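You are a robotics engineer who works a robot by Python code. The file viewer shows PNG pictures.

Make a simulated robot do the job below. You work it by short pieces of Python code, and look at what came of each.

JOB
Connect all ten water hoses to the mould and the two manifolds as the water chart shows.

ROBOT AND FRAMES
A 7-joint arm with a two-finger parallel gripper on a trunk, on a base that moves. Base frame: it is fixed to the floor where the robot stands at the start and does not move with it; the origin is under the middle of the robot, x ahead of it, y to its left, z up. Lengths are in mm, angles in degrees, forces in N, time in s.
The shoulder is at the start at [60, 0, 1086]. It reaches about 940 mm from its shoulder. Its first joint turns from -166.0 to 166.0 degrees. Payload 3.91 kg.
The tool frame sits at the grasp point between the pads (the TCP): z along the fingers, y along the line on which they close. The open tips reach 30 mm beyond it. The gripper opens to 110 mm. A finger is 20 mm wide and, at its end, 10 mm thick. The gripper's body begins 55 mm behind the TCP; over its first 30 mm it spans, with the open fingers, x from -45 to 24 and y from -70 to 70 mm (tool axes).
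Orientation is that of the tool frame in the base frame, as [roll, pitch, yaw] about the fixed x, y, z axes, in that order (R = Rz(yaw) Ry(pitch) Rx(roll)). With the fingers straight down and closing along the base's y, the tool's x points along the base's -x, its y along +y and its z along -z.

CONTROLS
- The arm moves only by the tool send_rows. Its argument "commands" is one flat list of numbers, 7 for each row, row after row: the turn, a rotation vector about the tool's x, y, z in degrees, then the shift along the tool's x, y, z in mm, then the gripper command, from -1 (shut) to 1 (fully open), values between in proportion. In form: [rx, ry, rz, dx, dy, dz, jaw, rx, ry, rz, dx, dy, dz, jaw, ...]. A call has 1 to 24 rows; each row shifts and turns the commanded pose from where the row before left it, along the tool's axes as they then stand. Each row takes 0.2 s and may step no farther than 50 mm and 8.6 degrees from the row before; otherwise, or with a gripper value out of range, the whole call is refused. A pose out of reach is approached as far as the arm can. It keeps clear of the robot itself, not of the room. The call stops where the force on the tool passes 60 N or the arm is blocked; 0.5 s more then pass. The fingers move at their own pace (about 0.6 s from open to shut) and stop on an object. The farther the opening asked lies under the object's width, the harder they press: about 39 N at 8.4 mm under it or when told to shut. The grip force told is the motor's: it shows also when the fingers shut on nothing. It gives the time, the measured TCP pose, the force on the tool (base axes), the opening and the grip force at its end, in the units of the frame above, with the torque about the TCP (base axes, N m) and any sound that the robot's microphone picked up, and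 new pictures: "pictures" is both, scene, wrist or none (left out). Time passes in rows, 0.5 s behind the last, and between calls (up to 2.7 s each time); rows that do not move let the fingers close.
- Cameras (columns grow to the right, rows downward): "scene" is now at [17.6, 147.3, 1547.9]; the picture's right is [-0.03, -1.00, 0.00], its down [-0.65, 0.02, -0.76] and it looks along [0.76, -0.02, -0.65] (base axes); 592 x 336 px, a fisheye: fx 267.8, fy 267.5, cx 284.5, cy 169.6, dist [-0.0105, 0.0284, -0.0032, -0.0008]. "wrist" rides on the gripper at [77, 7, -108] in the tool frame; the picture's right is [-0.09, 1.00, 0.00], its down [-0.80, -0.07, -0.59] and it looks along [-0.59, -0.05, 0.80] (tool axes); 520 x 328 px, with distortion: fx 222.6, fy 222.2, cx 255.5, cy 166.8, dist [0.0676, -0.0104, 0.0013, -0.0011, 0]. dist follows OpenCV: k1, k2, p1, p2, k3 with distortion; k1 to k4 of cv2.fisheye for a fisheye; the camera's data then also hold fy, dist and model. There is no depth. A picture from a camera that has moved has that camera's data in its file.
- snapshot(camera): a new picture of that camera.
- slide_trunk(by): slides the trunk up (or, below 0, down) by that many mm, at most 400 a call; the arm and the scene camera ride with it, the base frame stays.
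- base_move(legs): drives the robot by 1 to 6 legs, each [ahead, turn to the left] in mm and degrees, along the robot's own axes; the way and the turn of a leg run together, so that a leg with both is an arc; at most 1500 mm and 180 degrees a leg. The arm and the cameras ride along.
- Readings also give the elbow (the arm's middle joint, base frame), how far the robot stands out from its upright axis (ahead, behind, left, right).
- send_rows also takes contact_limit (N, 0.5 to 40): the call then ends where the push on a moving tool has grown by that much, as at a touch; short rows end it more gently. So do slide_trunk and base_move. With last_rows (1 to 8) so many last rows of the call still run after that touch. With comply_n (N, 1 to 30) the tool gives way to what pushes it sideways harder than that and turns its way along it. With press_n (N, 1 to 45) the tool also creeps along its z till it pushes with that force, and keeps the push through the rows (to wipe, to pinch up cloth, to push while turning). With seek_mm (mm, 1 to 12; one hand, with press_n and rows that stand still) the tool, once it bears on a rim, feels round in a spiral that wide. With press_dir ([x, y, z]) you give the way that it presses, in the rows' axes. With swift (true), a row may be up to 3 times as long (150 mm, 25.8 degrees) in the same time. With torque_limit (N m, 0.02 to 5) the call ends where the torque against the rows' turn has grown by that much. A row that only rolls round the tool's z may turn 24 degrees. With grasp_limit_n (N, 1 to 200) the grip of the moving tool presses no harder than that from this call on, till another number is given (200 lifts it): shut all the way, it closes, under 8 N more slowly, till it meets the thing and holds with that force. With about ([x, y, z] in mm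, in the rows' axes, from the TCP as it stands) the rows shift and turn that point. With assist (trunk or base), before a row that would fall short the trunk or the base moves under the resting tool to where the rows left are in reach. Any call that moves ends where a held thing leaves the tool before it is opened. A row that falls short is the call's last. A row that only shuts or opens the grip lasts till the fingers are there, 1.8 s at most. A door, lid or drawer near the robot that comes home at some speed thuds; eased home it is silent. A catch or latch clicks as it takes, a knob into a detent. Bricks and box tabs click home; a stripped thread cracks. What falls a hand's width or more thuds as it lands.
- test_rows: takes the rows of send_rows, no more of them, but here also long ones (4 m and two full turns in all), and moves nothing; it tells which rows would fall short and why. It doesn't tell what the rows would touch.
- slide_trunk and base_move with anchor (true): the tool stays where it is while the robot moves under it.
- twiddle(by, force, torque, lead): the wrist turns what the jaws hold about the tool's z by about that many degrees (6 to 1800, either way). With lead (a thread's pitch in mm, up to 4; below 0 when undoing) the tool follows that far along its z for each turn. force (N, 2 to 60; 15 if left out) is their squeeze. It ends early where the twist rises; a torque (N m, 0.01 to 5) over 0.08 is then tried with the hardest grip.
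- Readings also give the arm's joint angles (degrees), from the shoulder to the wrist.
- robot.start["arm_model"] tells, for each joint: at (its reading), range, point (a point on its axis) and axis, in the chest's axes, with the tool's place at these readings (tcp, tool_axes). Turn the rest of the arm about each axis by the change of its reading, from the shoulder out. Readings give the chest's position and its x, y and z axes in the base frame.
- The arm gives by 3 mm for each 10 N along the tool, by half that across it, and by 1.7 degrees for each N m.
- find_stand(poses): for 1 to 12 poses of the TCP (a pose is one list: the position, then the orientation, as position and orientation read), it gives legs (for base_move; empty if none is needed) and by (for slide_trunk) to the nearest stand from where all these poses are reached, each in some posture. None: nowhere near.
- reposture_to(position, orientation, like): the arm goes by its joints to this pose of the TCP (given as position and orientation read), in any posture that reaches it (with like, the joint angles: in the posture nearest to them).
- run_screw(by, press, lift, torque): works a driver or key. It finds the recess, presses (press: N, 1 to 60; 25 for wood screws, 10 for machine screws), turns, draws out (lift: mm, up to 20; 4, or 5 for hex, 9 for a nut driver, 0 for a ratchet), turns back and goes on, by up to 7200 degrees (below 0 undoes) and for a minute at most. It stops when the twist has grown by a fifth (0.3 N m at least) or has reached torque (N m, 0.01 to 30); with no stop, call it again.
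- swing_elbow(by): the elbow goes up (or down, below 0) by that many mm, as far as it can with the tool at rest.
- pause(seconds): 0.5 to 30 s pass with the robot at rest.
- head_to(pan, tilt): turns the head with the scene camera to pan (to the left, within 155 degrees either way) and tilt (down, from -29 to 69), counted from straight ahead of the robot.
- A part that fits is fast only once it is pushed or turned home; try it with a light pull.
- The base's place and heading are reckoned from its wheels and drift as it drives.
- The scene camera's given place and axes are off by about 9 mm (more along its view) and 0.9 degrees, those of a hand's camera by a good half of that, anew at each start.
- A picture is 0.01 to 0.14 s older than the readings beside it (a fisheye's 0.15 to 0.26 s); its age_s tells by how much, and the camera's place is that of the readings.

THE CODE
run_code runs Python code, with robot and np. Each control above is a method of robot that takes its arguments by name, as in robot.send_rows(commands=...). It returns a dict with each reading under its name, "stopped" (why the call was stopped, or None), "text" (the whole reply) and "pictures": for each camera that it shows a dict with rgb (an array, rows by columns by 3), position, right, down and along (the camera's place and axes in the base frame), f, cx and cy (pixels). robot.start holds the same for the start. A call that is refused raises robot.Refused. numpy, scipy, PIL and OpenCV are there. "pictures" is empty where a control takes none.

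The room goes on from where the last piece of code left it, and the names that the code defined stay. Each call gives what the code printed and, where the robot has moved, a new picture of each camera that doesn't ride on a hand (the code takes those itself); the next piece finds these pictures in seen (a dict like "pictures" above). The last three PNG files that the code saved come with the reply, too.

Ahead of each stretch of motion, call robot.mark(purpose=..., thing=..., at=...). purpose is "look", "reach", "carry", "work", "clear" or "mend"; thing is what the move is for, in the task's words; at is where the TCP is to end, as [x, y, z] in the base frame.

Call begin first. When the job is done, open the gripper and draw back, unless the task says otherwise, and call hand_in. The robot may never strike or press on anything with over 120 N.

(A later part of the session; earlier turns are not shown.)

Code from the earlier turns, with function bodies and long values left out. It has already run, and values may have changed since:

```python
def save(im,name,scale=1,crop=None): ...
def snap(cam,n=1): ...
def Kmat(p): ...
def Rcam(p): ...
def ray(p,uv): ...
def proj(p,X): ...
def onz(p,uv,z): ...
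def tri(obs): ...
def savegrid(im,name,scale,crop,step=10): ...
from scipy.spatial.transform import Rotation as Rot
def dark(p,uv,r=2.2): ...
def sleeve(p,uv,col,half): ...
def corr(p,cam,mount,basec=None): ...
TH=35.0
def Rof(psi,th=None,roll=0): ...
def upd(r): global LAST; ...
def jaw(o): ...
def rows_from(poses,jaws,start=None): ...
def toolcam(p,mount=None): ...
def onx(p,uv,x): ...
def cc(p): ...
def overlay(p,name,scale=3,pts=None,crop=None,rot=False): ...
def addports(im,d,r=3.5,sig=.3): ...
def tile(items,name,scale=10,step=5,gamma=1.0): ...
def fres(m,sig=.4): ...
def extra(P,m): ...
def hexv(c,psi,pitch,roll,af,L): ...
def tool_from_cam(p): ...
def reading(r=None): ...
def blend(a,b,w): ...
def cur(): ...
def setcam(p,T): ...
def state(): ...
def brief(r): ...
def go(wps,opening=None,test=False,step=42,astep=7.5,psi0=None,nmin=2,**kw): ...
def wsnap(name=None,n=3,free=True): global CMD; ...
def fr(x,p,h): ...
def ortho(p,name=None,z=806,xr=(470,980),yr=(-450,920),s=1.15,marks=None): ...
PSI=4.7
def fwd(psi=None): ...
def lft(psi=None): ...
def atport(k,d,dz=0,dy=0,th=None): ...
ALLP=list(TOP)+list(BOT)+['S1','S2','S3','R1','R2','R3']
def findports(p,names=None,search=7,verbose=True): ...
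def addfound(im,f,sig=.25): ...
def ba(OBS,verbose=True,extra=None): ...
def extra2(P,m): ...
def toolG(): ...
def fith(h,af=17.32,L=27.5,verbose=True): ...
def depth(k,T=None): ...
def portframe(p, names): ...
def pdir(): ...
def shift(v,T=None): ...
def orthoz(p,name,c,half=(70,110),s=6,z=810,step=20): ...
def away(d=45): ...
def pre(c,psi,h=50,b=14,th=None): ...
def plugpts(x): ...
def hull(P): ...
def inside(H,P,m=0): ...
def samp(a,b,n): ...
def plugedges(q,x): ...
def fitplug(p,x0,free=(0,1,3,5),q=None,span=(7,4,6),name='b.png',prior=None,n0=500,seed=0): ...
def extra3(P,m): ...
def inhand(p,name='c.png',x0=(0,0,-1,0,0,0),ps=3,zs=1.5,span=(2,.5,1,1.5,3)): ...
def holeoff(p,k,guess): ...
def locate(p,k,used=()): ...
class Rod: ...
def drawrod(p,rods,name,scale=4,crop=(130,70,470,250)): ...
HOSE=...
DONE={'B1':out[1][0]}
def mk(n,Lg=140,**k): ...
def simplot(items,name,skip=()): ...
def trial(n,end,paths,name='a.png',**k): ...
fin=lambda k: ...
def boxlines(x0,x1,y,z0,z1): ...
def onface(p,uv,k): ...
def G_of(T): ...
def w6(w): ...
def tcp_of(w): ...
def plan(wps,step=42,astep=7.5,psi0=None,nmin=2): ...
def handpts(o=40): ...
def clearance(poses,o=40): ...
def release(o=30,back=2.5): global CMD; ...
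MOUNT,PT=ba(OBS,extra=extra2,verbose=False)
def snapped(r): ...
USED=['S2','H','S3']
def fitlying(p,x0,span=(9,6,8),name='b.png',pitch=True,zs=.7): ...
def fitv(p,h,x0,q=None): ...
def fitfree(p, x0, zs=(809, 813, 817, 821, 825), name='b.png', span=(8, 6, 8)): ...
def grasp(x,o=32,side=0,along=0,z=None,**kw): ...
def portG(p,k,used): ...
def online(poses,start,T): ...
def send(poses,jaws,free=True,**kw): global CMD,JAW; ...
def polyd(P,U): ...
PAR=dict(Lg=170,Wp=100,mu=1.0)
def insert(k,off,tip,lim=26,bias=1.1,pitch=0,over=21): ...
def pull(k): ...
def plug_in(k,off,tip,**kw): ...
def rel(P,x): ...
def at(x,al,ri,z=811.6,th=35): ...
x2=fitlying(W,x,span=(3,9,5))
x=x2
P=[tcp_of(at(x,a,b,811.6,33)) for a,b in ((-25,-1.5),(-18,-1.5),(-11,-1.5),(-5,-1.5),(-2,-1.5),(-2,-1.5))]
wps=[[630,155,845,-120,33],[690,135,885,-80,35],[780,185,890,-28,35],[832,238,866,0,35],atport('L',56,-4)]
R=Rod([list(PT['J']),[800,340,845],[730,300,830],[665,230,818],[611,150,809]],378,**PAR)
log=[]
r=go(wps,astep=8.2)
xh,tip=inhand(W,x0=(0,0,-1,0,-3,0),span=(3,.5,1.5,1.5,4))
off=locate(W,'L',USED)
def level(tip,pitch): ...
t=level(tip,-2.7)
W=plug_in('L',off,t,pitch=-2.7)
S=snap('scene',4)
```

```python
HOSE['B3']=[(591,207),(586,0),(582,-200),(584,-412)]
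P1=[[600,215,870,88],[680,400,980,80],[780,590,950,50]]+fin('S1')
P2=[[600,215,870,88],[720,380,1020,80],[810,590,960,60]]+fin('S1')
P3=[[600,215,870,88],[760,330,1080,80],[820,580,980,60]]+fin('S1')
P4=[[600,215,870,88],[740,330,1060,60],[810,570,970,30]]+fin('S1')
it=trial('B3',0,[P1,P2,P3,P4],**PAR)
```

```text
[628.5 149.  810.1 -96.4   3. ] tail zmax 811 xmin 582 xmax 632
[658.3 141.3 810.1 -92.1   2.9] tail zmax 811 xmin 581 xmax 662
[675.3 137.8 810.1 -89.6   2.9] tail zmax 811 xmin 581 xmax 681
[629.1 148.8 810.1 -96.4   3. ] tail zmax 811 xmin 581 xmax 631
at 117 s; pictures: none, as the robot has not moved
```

View /workdir/runs/start0/a.png

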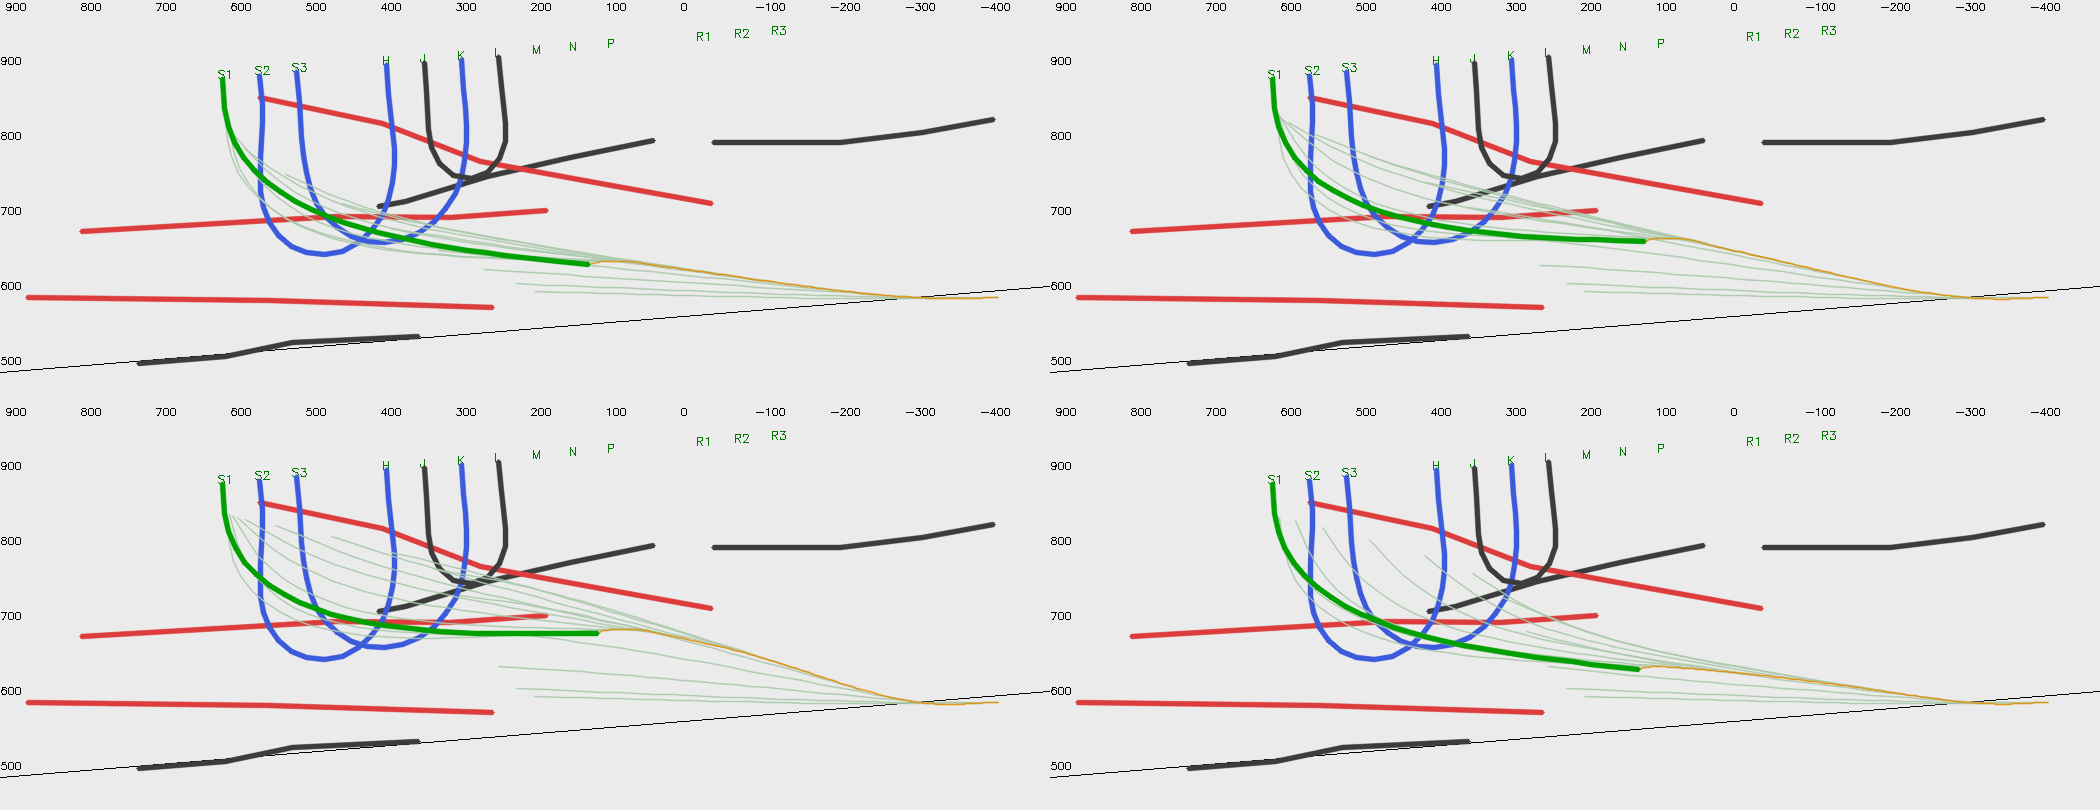

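```python
release(back=3.8)
robot.mark(purpose='reach',thing='third blue hose, first plug',at=list(tcp_of([591,193,811,87,35])[0]))
wps=[away(55),[760,215,930,30,35],[630,180,900,75,35],pre((591,193),87)]
go(wps,test=True)
r=go(wps,opening=34,astep=8.2)
W=wsnap('W34'); x=fitlying(W,[591,193,809,87,0,0]); overlay(W,'a.png',2,pts={})
```

```text
t 118.0 G [890.1 255.2 854.4   4.6  37.6   0.2] F [0.2, -0.2, -0.3] T [0.01, 0.01, 0.02] open 30.3 gf 0.0 J [11.7, 41.8, 6.6, 116.3, 0.0, -15.1, -6.9] stop None
15 every row is in reach
t 121.3 G [590.  178.7 859.1  87.   35.    0.1] F [-0.8, -0.9, -0.1] T [0.03, 0.02, 0.02] open 34.1 gf 0.0 J [100.7, 72.9, 73.3, 136.1, -54.1, 47.2, -68.3] stop None
plug [591.1 195.8 809.   90.2  -0.4  57.5] score 2.09 next [(np.float64(2.09), [-0.0, -0.3, 0.1, -0.1, -0.3]), (np.float64(2.09), [-0.0, -0.3, 0.1, 0.0, -0.2])]
at 121 s; pictures: scene, b.png, a.png
```

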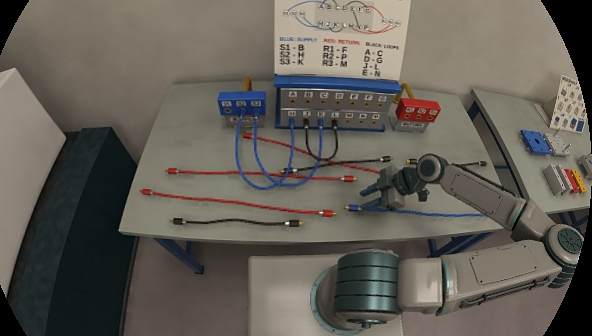

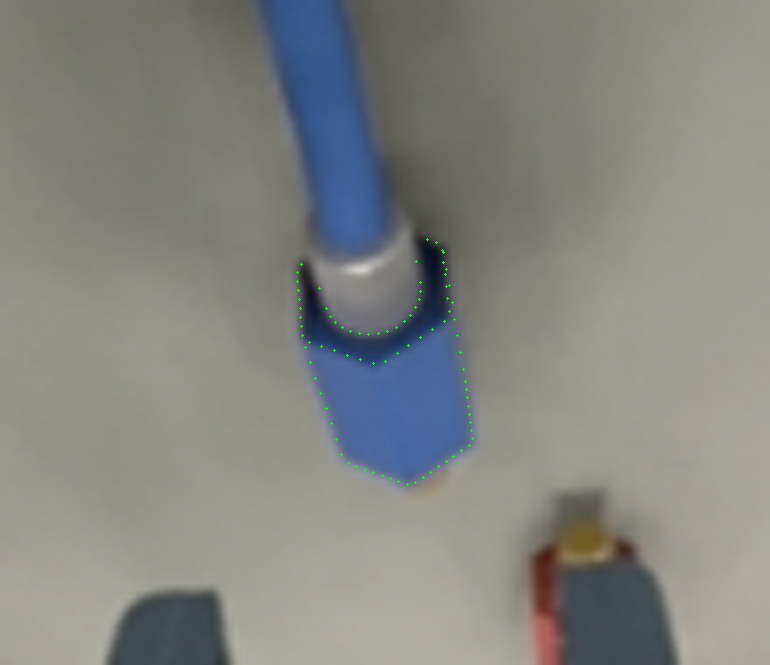

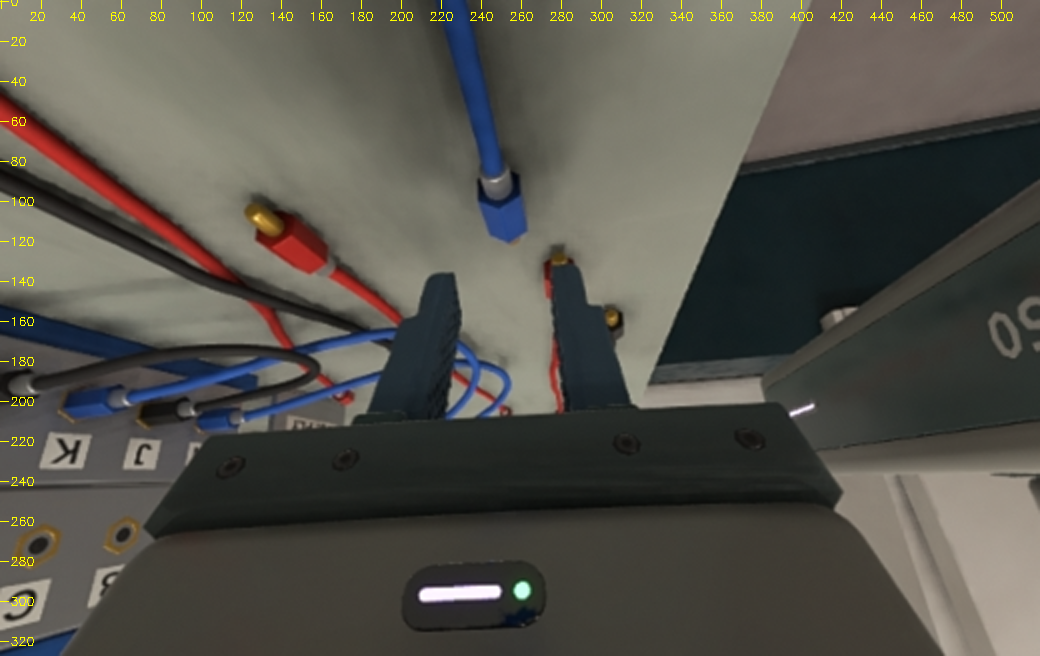

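```python
def grasp(x,o=33,side=0,along=-1.0,z=None,**kw):
    z=max(x[2]+1.0,811.0) if z is None else z; th=TH+(x[4] if abs(x[4])>2 else 0)
    g=np.r_[x[:2],z]+side*lft(x[3])+along*fwd(x[3]); s=state()
    psi=x[3]+360*round((s[3]-x[3])/360)
    mid=g+np.array([0,0,22])-4*fwd(psi)
    poses=plan([list(mid)+[psi,th],list(g)+[psi,th]],step=22)
    T=tcp_of(list(g-side*lft(x[3]))+[psi,th])
    return send(poses+[poses[-1],T],[jaw(o)]*(len(poses)+1)+[-1],**kw)
def held(r): return 15.5<r['opening']<20.5 and not r['stopped']
r=grasp(x)
W=wsnap('W35',free=False); xh,tip=inhand(W,'a.png',x0=(1,0,-1.5,0,0,0),zs=2)
if held(r):
    wps=[[600,215,870,89],[690,400,985,80],[785,590,955,50],[812,615,915,12],atport('S1',56,-4)]
    print(clearance(plan(wps),20))
    robot.mark(purpose='carry',thing='third blue hose to S1',at=list(tcp_of(atport('S1',14))[0]))
    r=go(wps,astep=8.2)
    W=wsnap('W36'); xh,tip=inhand(W,x0=xh); off=locate(W,'S1',USED)
```

```text
t 123.0 G [591.1 194.6 811.7  90.2  35.    0.1] F [0.5, -0.5, -0.3] T [-0.01, -0.01, -0.01] open 19.3 gf 39.1 J [95.2, 76.8, 65.9, 134.9, -61.2, 43.7, -67.9] stop None
   > mean force: [0.3, -0.2, 0.01]
plug [-1.1  0.3 -2.7  0.8 -0.5 58.4] score 1.82 next [(np.float64(1.82), [0.0, -0.0, -0.0, 0.1, 0.1]), (np.float64(1.82), [-0.3, -0.0, 0.1, -0.1, -0.1])]
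   tip in hand [26.4  0.7 -2.9]
{'mould': (102, 11), 'chart': (121, 11), 'blue': (46, 20), 'red': (288, 0), 'redfoot': (302, 0)}
t 127.5 G [820.2 618.1 895.5   4.9  35.    0.2] F [-0.2, 0.1, -0.3] T [-0.02, 0.01, 0.05] open 19.3 gf 38.8 J [-55.9, 45.9, -25.6, 99.8, -25.8, 11.4, 67.2] stop None
plug [-1.5 -0.1 -2.5 -0.2  0.9  0.8] score 1.43 next [(np.float64(1.43), [0.4, 0.0, -0.2, 0.1, 0.1]), (np.float64(1.43), [0.3, 0.1, -0.1, 0.3, -0.0])]
   tip in hand [26.  -0.2 -2.1]
others ['A'] shift f,l,u [ 0.6  0.6 -0.6] pred [ 0.6 -0.4] direct [ 0.6 -0.2] contrast 30
   port offset f,l,u [ 0.6  0.6 -0.4]
at 127 s; pictures: scene, a.png, c.png
```

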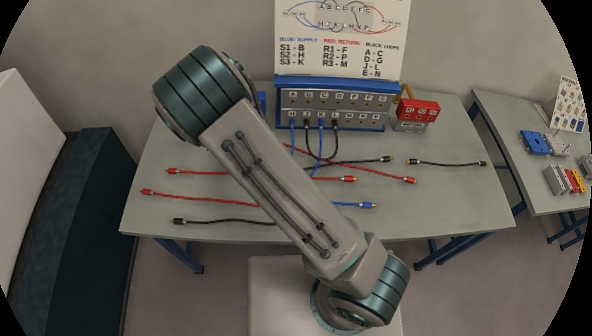

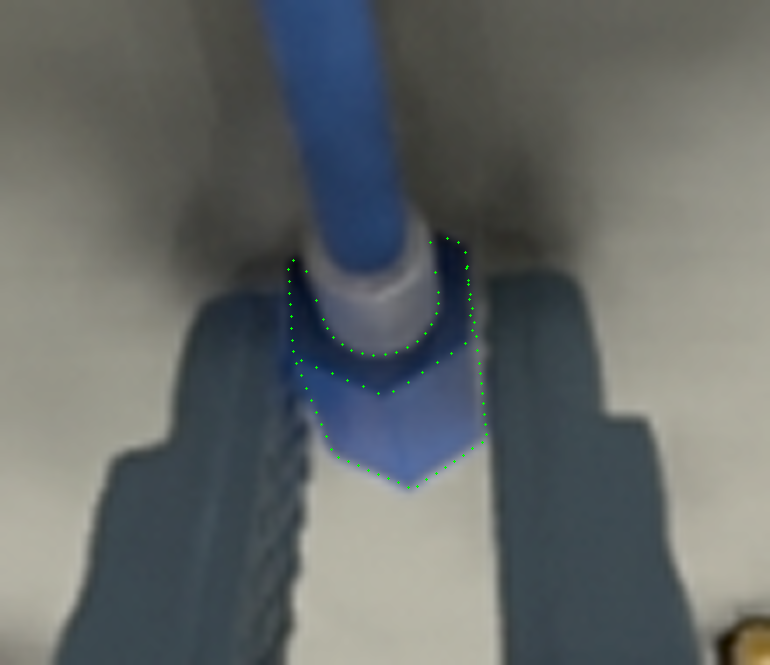

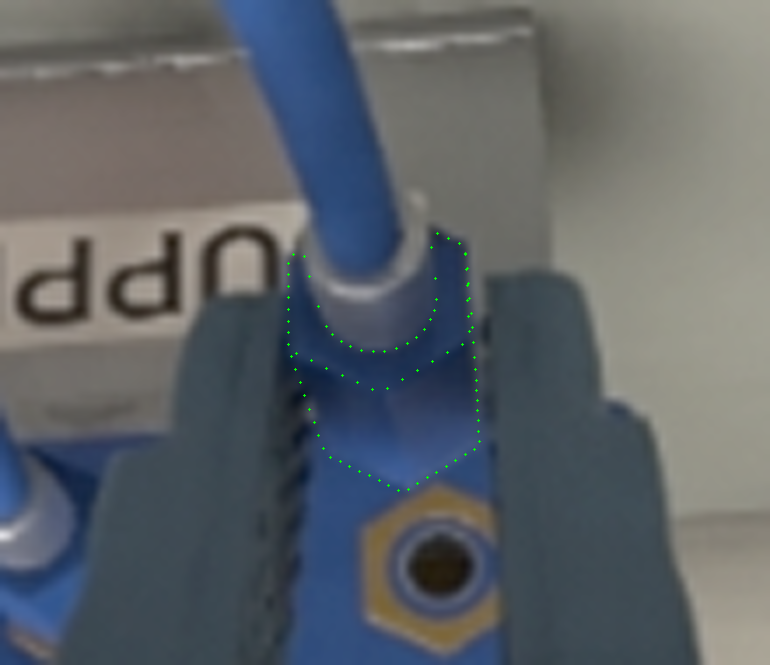

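```python
W=plug_in('S1',off,np.array([26.3,0,-2.3]))
S=snap('scene',4); ortho(S,'a.png'); orthoz(S,'c.png',(610,150),half=(60,90),s=4);
```

```text
t 130.5 G [862.7 623.7 902.8   4.4  34.3  -0.2] F [-17.3, -3.2, 1.1] T [-0.08, 0.35, -0.06] open 19.3 gf 38.2 J [-47.2, 48.1, -18.8, 90.2, -24.4, 17.6, 61.2] stop None
   > heard: snap
   off by [-8.   0.4  0.8]
aim dy,dz 0.4 3.0 now [12.9  1.3  3.6] in by 12.8 (home is about 11.5)
t 131.5 G [862.4 623.5 902.5   4.6  35.1   0.2] F [4.6, 1.9, -2.8] T [0.03, -0.05, 0.09] open 19.3 gf 38.8 J [-49.0, 47.8, -20.7, 91.7, -24.8, 15.5, 62.5] stop None
   > mean force: [6.09, 2.96, -2.5]
   off by [4.  1.  0.3]
pull: depth 12.9 -> [13.1  1.1  3.3]
at 132 s; pictures: scene, b.png, a.png, c.png
```

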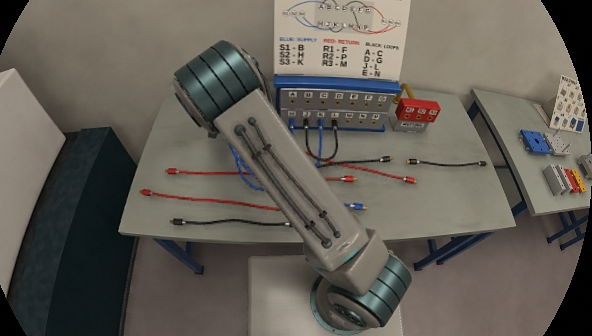

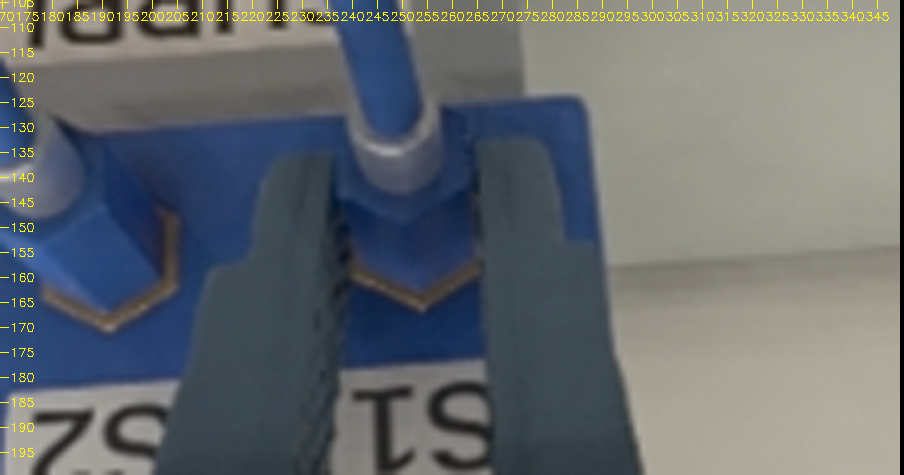

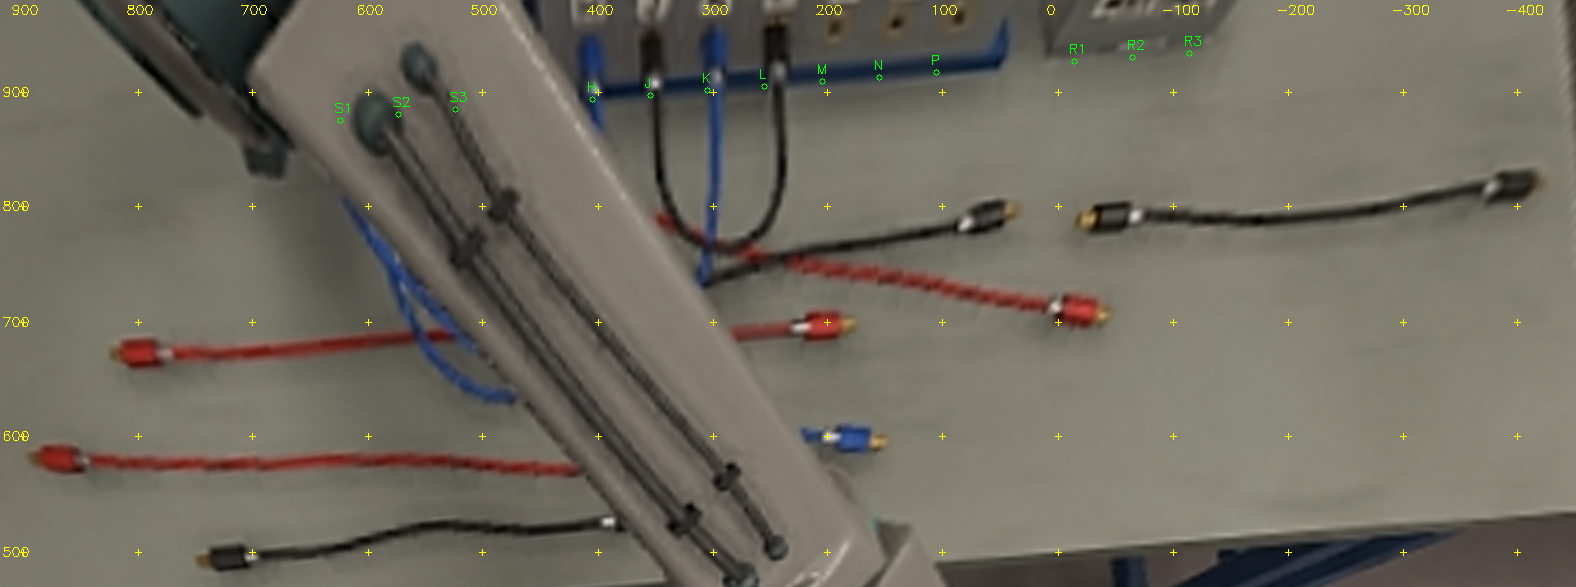

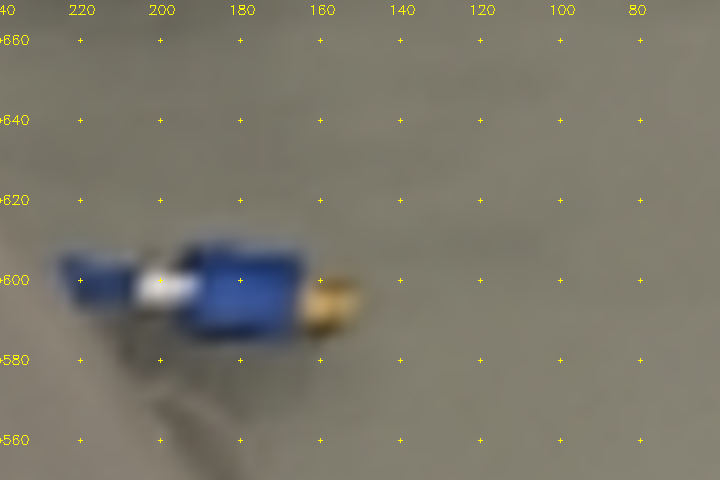

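```python
release(back=3.6)
robot.mark(purpose='reach',thing='third blue hose, second plug',at=list(tcp_of([596,178,811,-96,35])[0]))
wps=[away(55),[760,500,975,-25,35],[630,260,925,-82,35],pre((596,178),-96)]
print(clearance(plan(wps))); go(wps,test=True)
r=go(wps,opening=34,astep=8.2)
W=wsnap('W37'); x=fitlying(W,[596,178,809,-96,0,0]); overlay(W,'a.png',2,pts={})
```

```text
t 132.3 G [862.6 622.8 902.6   4.5  34.8   0.3] F [0.7, -0.1, -0.2] T [0.04, 0.01, -0.01] open 30.3 gf 0.1 J [-48.1, 47.8, -19.8, 91.3, -24.6, 16.3, 61.8] stop None
{'mould': (116, 0), 'chart': (127, 0), 'blue': (14, 0), 'red': (331, 16), 'redfoot': (352, 16)}
17 every row is in reach
t 135.9 G [597.  193.  859.9 -95.9  35.3   0.1] F [0.1, 0.7, 0.0] T [0.01, 0.0, 0.02] open 34.0 gf 0.1 J [-51.4, 44.3, -47.7, 140.3, -4.4, 20.8, 115.5] stop None
plug [596.6 180.3 809.7 -96.9  -0.6  12.3] score 2.26 next [(np.float64(2.26), [-0.0, -0.1, -0.0, 0.1, 0.4]), (np.float64(2.25), [0.0, 0.1, 0.1, -0.3, -0.5])]
at 136 s; pictures: scene, b.png, a.png
```

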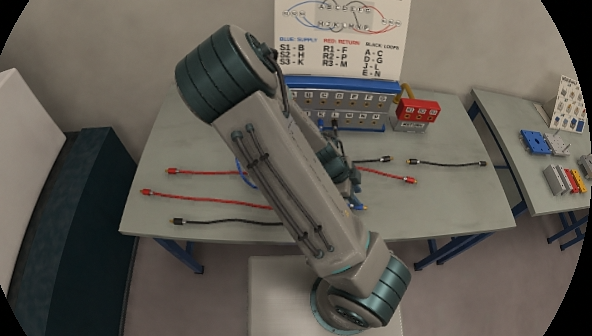

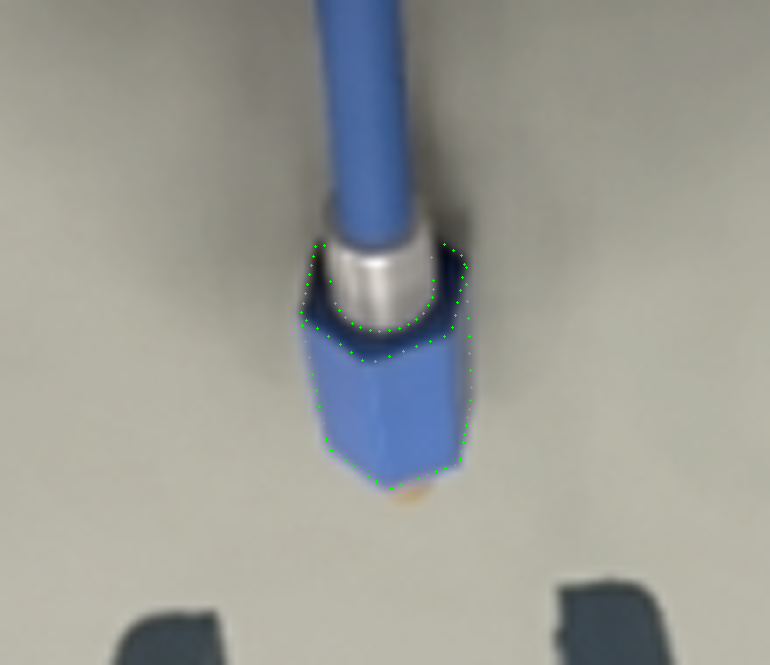

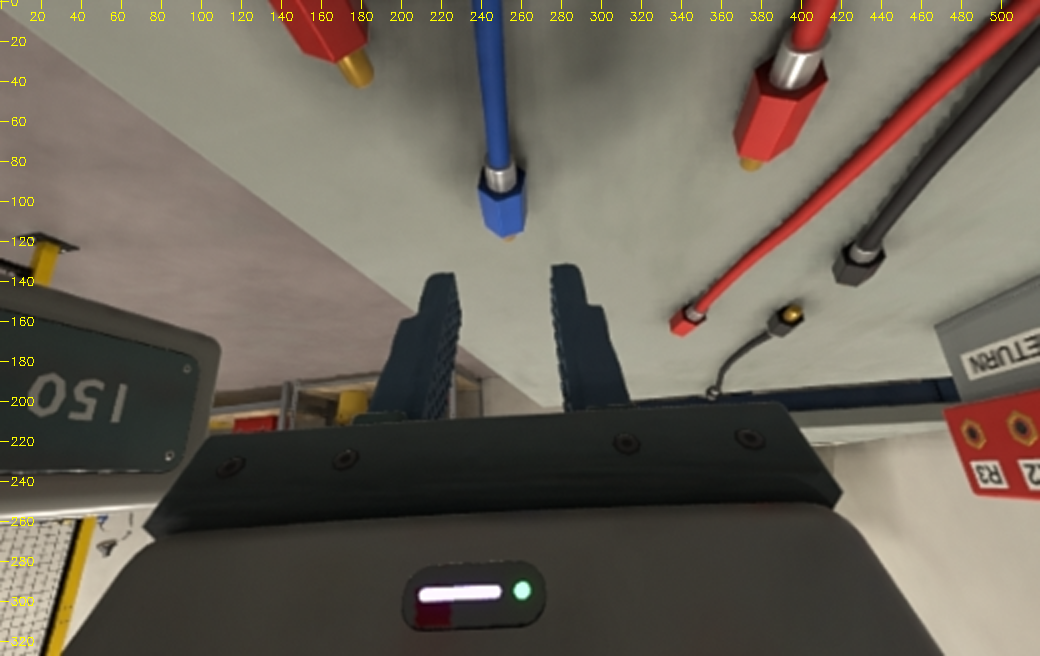

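```python
r=grasp(x,z=811.6)
W=wsnap('W38',free=False); xh,tip=inhand(W,'a.png',x0=(0,0,-2,0,0,0),zs=2)
if held(r):
    wps=[[605,185,870,-93],[700,225,955,-55],[795,320,955,-10],atport('B',56,-4)]
    print(clearance(plan(wps),20))
    robot.mark(purpose='carry',thing='third blue hose to B',at=list(tcp_of(atport('B',14))[0]))
    r=go(wps,astep=8.2)
    W=wsnap('W39'); xh,tip=inhand(W,x0=xh); off=locate(W,'B',USED); overlay(W,'b.png',2,pts={k:PT[k] for k in ALLP})
```

```text
t 137.6 G [596.7 180.6 814.5 -97.2  35.1  -0. ] F [-0.3, -0.5, 0.1] T [0.02, -0.03, 0.01] open 18.6 gf 38.8 J [-44.9, 51.5, -41.6, 138.8, -0.9, 14.3, 115.5] stop None
   > mean force: [0.07, 0.11, -0.05]
plug [-0.9  0.3 -3.2  0.5 -0.5  7.5] score 1.92 next [(np.float64(1.91), [0.1, -0.0, 0.0, 0.2, 0.2]), (np.float64(1.9), [-0.7, -0.1, 0.3, -0.6, 0.3])]
   tip in hand [26.6  0.6 -3.5]
{'mould': (45, 15), 'chart': (101, 15), 'blue': (131, 15), 'red': (292, 8), 'redfoot': (318, 8)}
t 141.1 G [840.5 350.  939.4   4.6  35.1  -0.1] F [0.3, 0.1, 0.0] T [0.0, -0.04, -0.03] open 18.6 gf 39.0 J [-31.6, 30.2, -29.3, 122.5, -59.5, -8.8, 73.3] stop None
plug [-1.1  0.3 -3.1  0.   0.5 27.2] score 1.44 next [(np.float64(1.44), [-0.0, -0.0, 0.0, 0.1, 0.0]), (np.float64(1.43), [0.2, -0.0, -0.1, -0.0, 0.1])]
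   tip in hand [26.4  0.3 -2.8]
others ['A', 'D', 'E', 'F', 'M', 'N', 'P'] shift f,l,u [ 1.5  0.9 -0.6] pred [ 1.  -0.1] direct [ 1.1 -0.3] contrast 30
   port offset f,l,u [ 1.4  1.  -0.7]
at 141 s; pictures: scene, a.png, c.png, b.png
```

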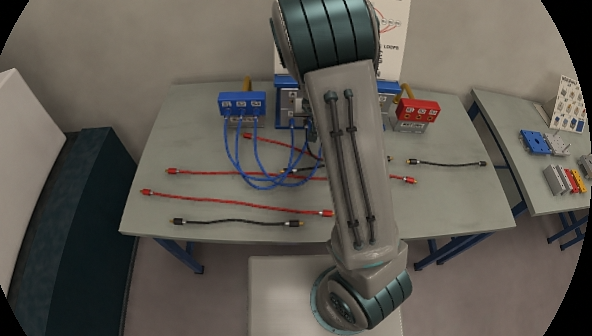

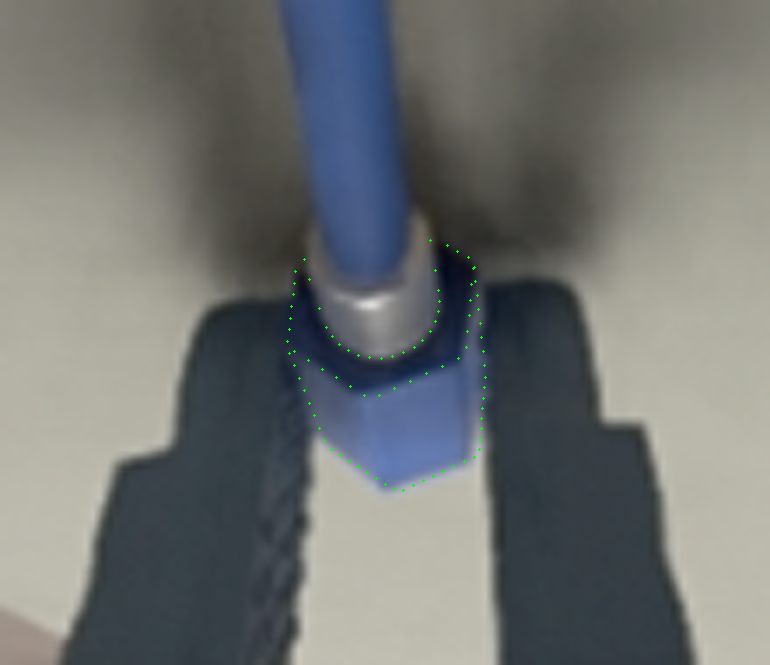

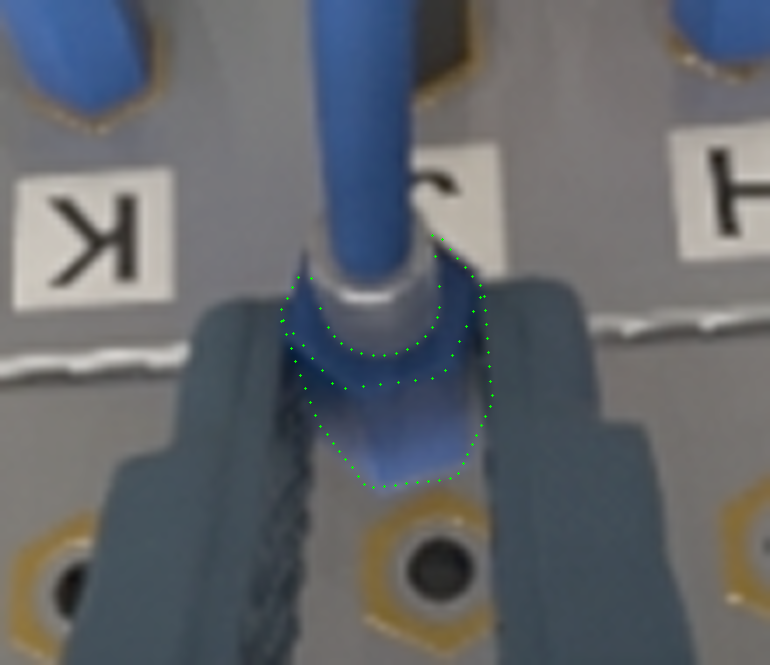

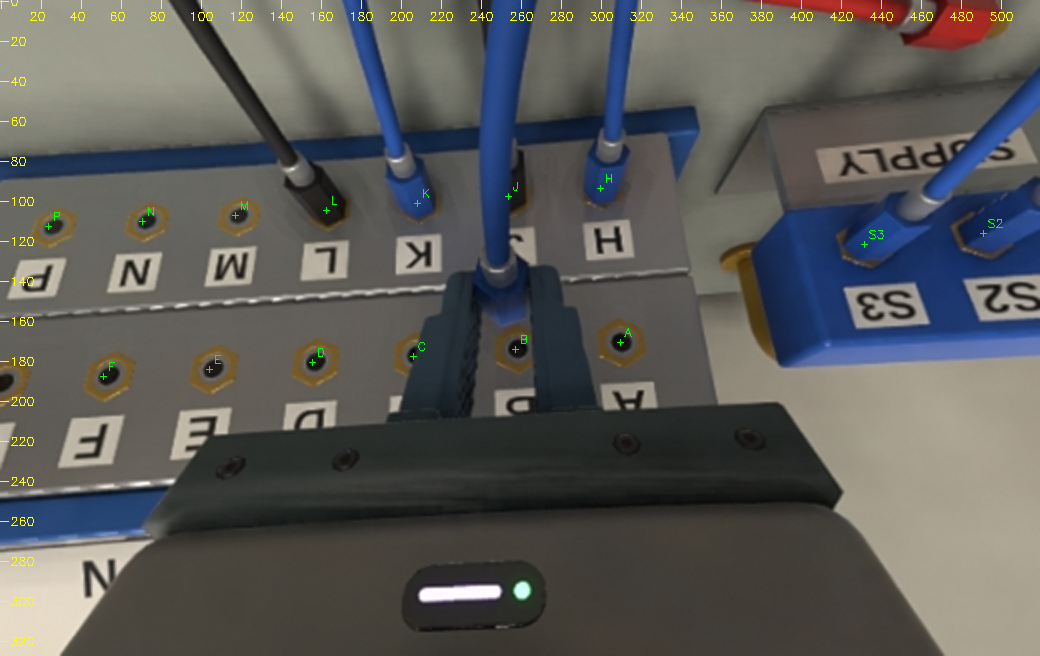

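```python
W=plug_in('B',off,np.array([26.5,0,-3.1]))
S=snap('scene',4); ortho(S,'a.png');
```

```text
t 144.0 G [881.4 353.8 944.5   4.5  34.   -0.2] F [-23.1, -2.0, 2.6] T [-0.09, 0.44, 0.05] open 18.1 gf 39.1 J [-3.3, 30.9, 4.1, 112.9, -69.3, 7.1, 74.8] stop None
   > heard: snap
   off by [-11.3  -1.1  -0.2]
aim dy,dz 0.8 3.5 now [15.8  0.5  3.1] in by 9.3 (home is about 11.5)
t 144.9 G [882.5 354.  944.    4.6  35.2   0.1] F [8.6, 0.7, -2.2] T [-0.03, -0.09, 0.01] open 18.1 gf 39.1 J [-12.6, 30.3, -7.3, 114.6, -72.7, 1.5, 81.2] stop None
   > mean force: [7.93, 0.84, -2.5]
   off by [ 5.3  0.2 -1. ]
pull: depth 15.8 -> [14.8  0.6  2.6]
at 145 s; pictures: scene, b.png, a.png
```

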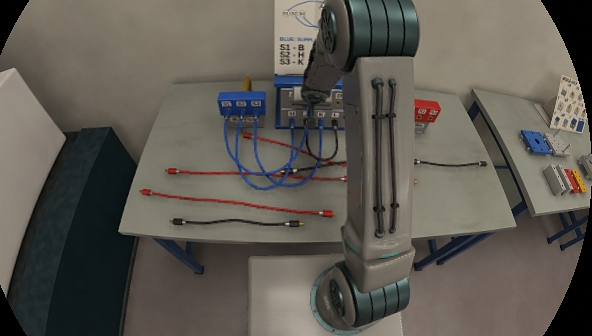

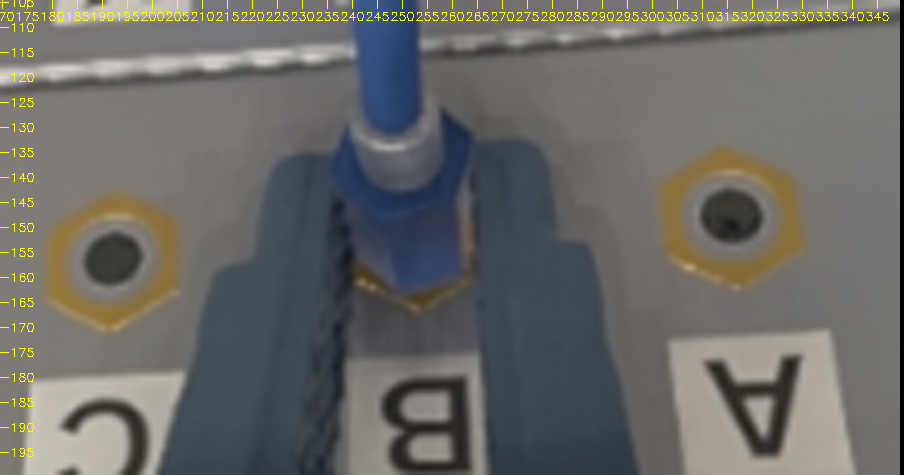

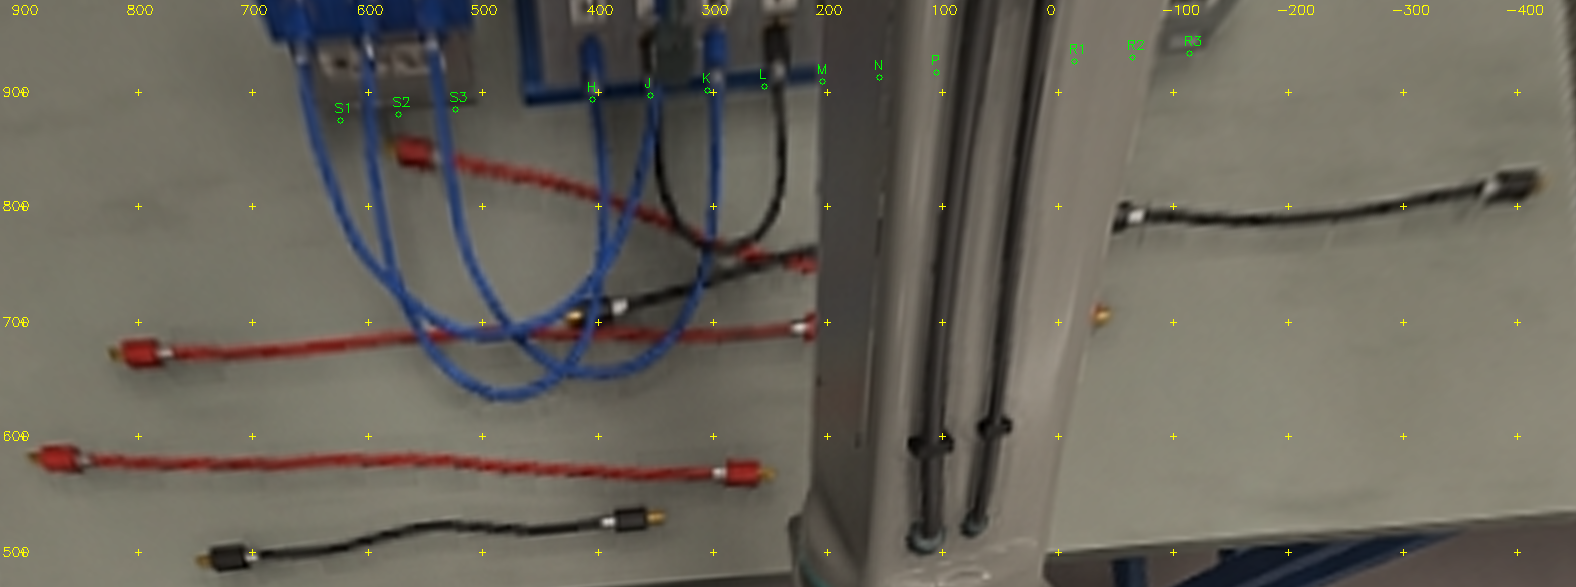

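```python
R=mk('B3',**PAR); R.run(0,P1); R.run(1,[[605,185,870,-93],[700,225,955,-55],[795,320,955,-10]]+fin('B')); DONE['B3']=R.x.copy(); HOSE.pop('B3'); print(R.x[::2].round())
# check against the last black carry
R=Rod([(617,480),(625,390),(649,280),(652,180),(661,104)],378,**PAR); R.run(1,[[665,105,870,-82],[690,60,990,-78],[740,60,1085,-55],[815,110,1105,10],[828,215,1050,53],[826,332,918,51],[833,349,874,22]]+fin('J')); print('J tail model',R.tail(0))
A1=[[796,25,860,-78],[800,-25,985,-76],[810,-10,1100,-55],[825,120,1115,10],[828,270,1070,53],[824,380,995,50],[830,398,958,22]]+fin('A')
A2=[[796,25,860,-78],[800,-25,985,-76],[810,-10,1100,-55],[825,120,1115,10],[820,270,1060,65],[815,380,985,65],[825,398,955,28]]+fin('A')
it=trial('K3',1,[A1,A2],**PAR)+trial('K3',1,[A1,A2],Lg=180,Wp=90,mu=.9); simplot(it,'a.png',skip=('K3',))
for R,log,e in it[:1]: print(np.array([np.r_[X[-1],X[0],X[:,2].min()] for X in log[::8]]).round())
```

```text
[[876. 624. 899.]
 [812. 618. 898.]
 [765. 607. 887.]
 [724. 586. 872.]
 [690. 554. 858.]
 [669. 511. 851.]
 [665. 463. 853.]
 [678. 418. 866.]
 [705. 383. 885.]
 [743. 361. 907.]
 [786. 351. 927.]
 [833. 350. 939.]
 [897. 355. 941.]]
J tail model [ 656.7  124.2  809.5 -111.5   -2. ]
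[ 596.9  266.2  815.  -139.1  -25.2] tail zmax 870 xmin 587 xmax 736
[ 574.5  309.3  815.1 -154.   -25.7] tail zmax 870 xmin 588 xmax 736
[ 576.4  304.9  815.5 -152.5  -27. ] tail zmax 888 xmin 565 xmax 734
[ 563.9  344.3  815.6 -165.1  -27.2] tail zmax 888 xmin 552 xmax 735
[[ 793.   49.  810.  705.  416.  811.  804.]
 [ 798.   15.  854.  715.  381.  809.  809.]
 [ 801.  -13.  903.  723.  343.  809.  809.]
 [ 802.  -35.  956.  731.  299.  809.  809.]
 [ 806.  -37. 1013.  736.  254.  809.  809.]
 [ 814.  -29. 1080.  700.  193.  834.  834.]
 [ 820.  -17. 1102.  665.  179.  857.  857.]
 [ 825.   -2. 1106.  638.  164.  861.  861.]
 [ 829.   17. 1109.  616.  148.  865.  865.]
 [ 833.   39. 1112.  600.  131.  867.  867.]
 [ 835.   63. 1114.  590.  114.  869.  869.]
 [ 837.   90. 1115.  587.   97.  870.  870.]
 [ 839.  118. 1115.  591.   82.  870.  870.]
 [ 839.  148. 1113.  603.   64.  868.  868.]
 [ 839.  184. 1105.  628.   48.  860.  860.]
 [ 837.  222. 1093.  659.   46.  848.  848.]
 [ 837.  262. 1078.  682.   64.  833.  833.]
 [ 836.  307. 1057.  685.  106.  813.  813.]
 [ 834.  363. 1020.  680.  115.  809.  809.]
 [ 833.  392.  992.  680.  118.  809.  809.]
 [ 836.  400.  977.  679.  120.  809.  809.]
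 [ 840.  403.  965.  672.  131.  809.  809.]
 [ 844.  403.  954.  662.  145.  809.  809.]
 [ 849.  401.  943.  647.  163.  809.  809.]
 [ 884.  404.  941.  632.  197.  809.  809.]]
at 145 s; pictures: none, as the robot has not moved
```

View /workdir/runs/start0/a.png

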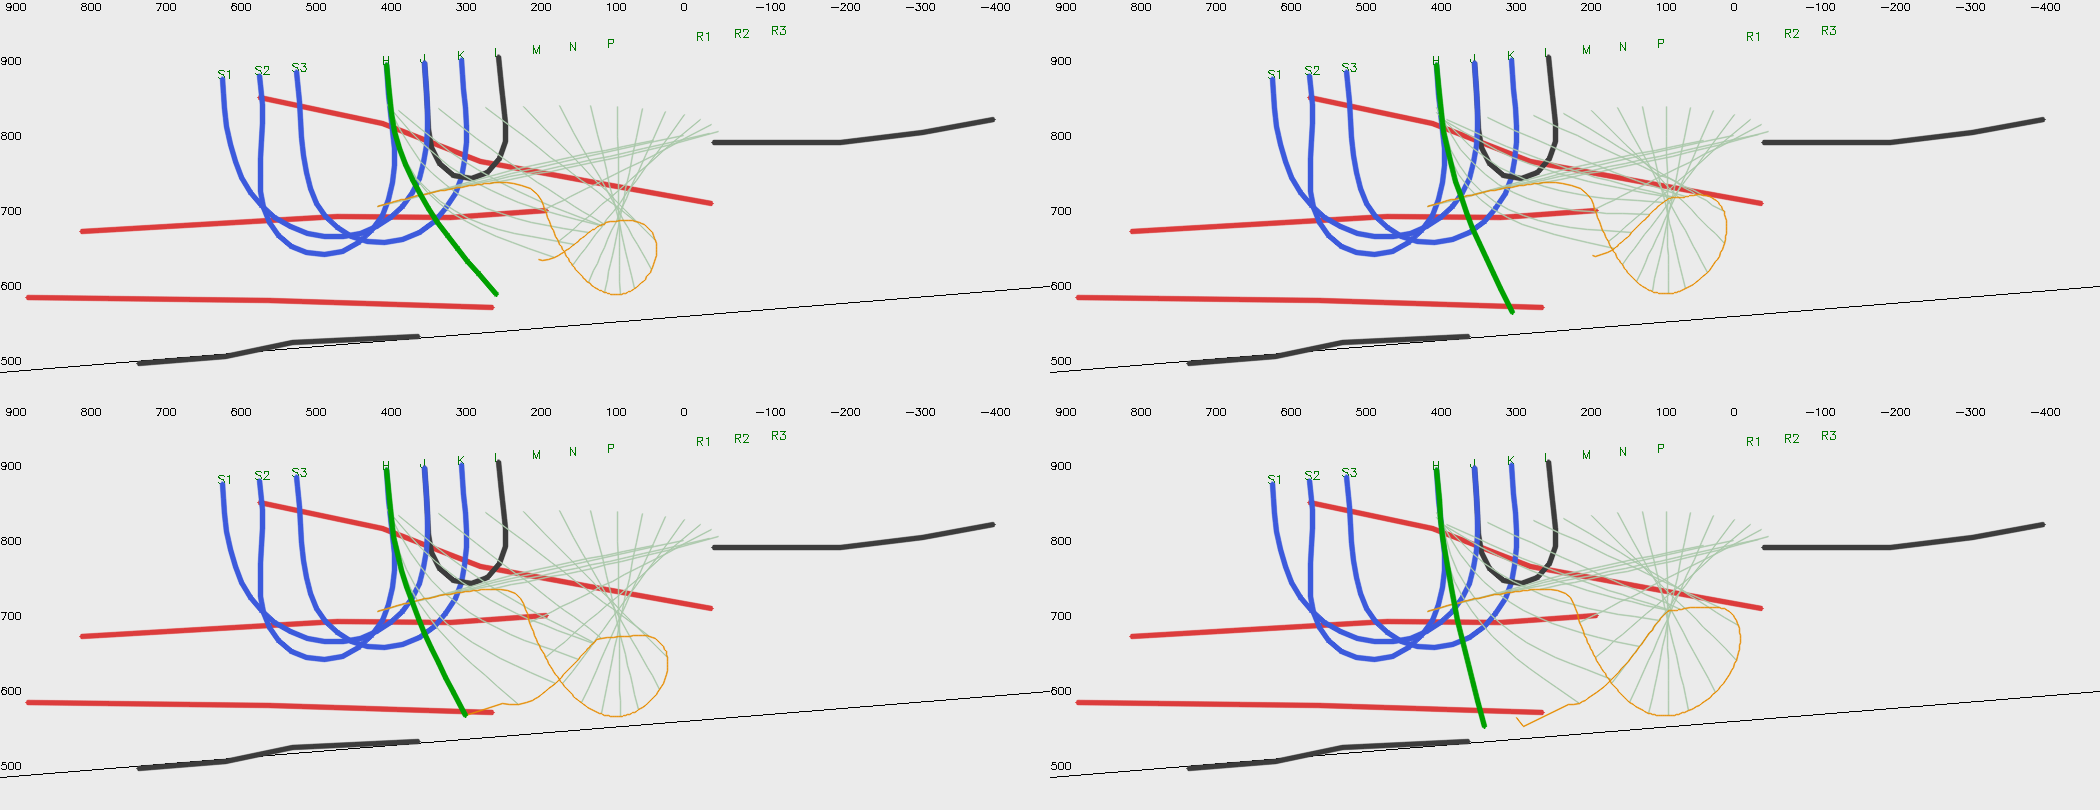

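```python
release(back=4.2)
robot.mark(purpose='reach',thing='black hose for A-C, first plug',at=list(tcp_of([790,63,811,-78,35])[0]))
wps=[away(50),[815,250,990,-25,35],[790,110,915,-68,35],pre((790,63),-78)]
print(clearance(plan(wps))); go(wps,test=True)
r=go(wps,opening=34,astep=8.2)
W=wsnap('W40'); x=fitlying(W,[790,63,809,-78,0,0]); overlay(W,'a.png',2,pts={})
```

```text
t 145.8 G [882.6 354.7 945.2   4.6  35.2   0.1] F [0.8, -0.1, -1.0] T [-0.01, 0.01, 0.04] open 30.1 gf 0.1 J [-11.1, 30.3, -5.5, 114.3, -72.4, 2.3, 80.4] stop None
{'mould': (15, 0), 'chart': (69, 0), 'blue': (112, 0), 'red': (120, 13), 'redfoot': (133, 13)}
14 every row is in reach
t 149.1 G [785.5  74.9 859.8 -77.8  34.8  -0.2] F [-0.5, -0.3, 0.6] T [-0.01, 0.05, -0.02] open 34.4 gf 0.0 J [-3.5, 42.3, -18.0, 114.6, -57.0, 25.9, 127.1] stop None
plug [788.8  63.5 809.  -75.7   0.6  59. ] score 2.50 next [(np.float64(2.5), [-0.0, 0.1, 0.1, -0.0, -0.0]), (np.float64(2.5), [-0.0, -0.0, -0.0, -0.1, -0.0])]
at 149 s; pictures: scene, b.png, a.png
```

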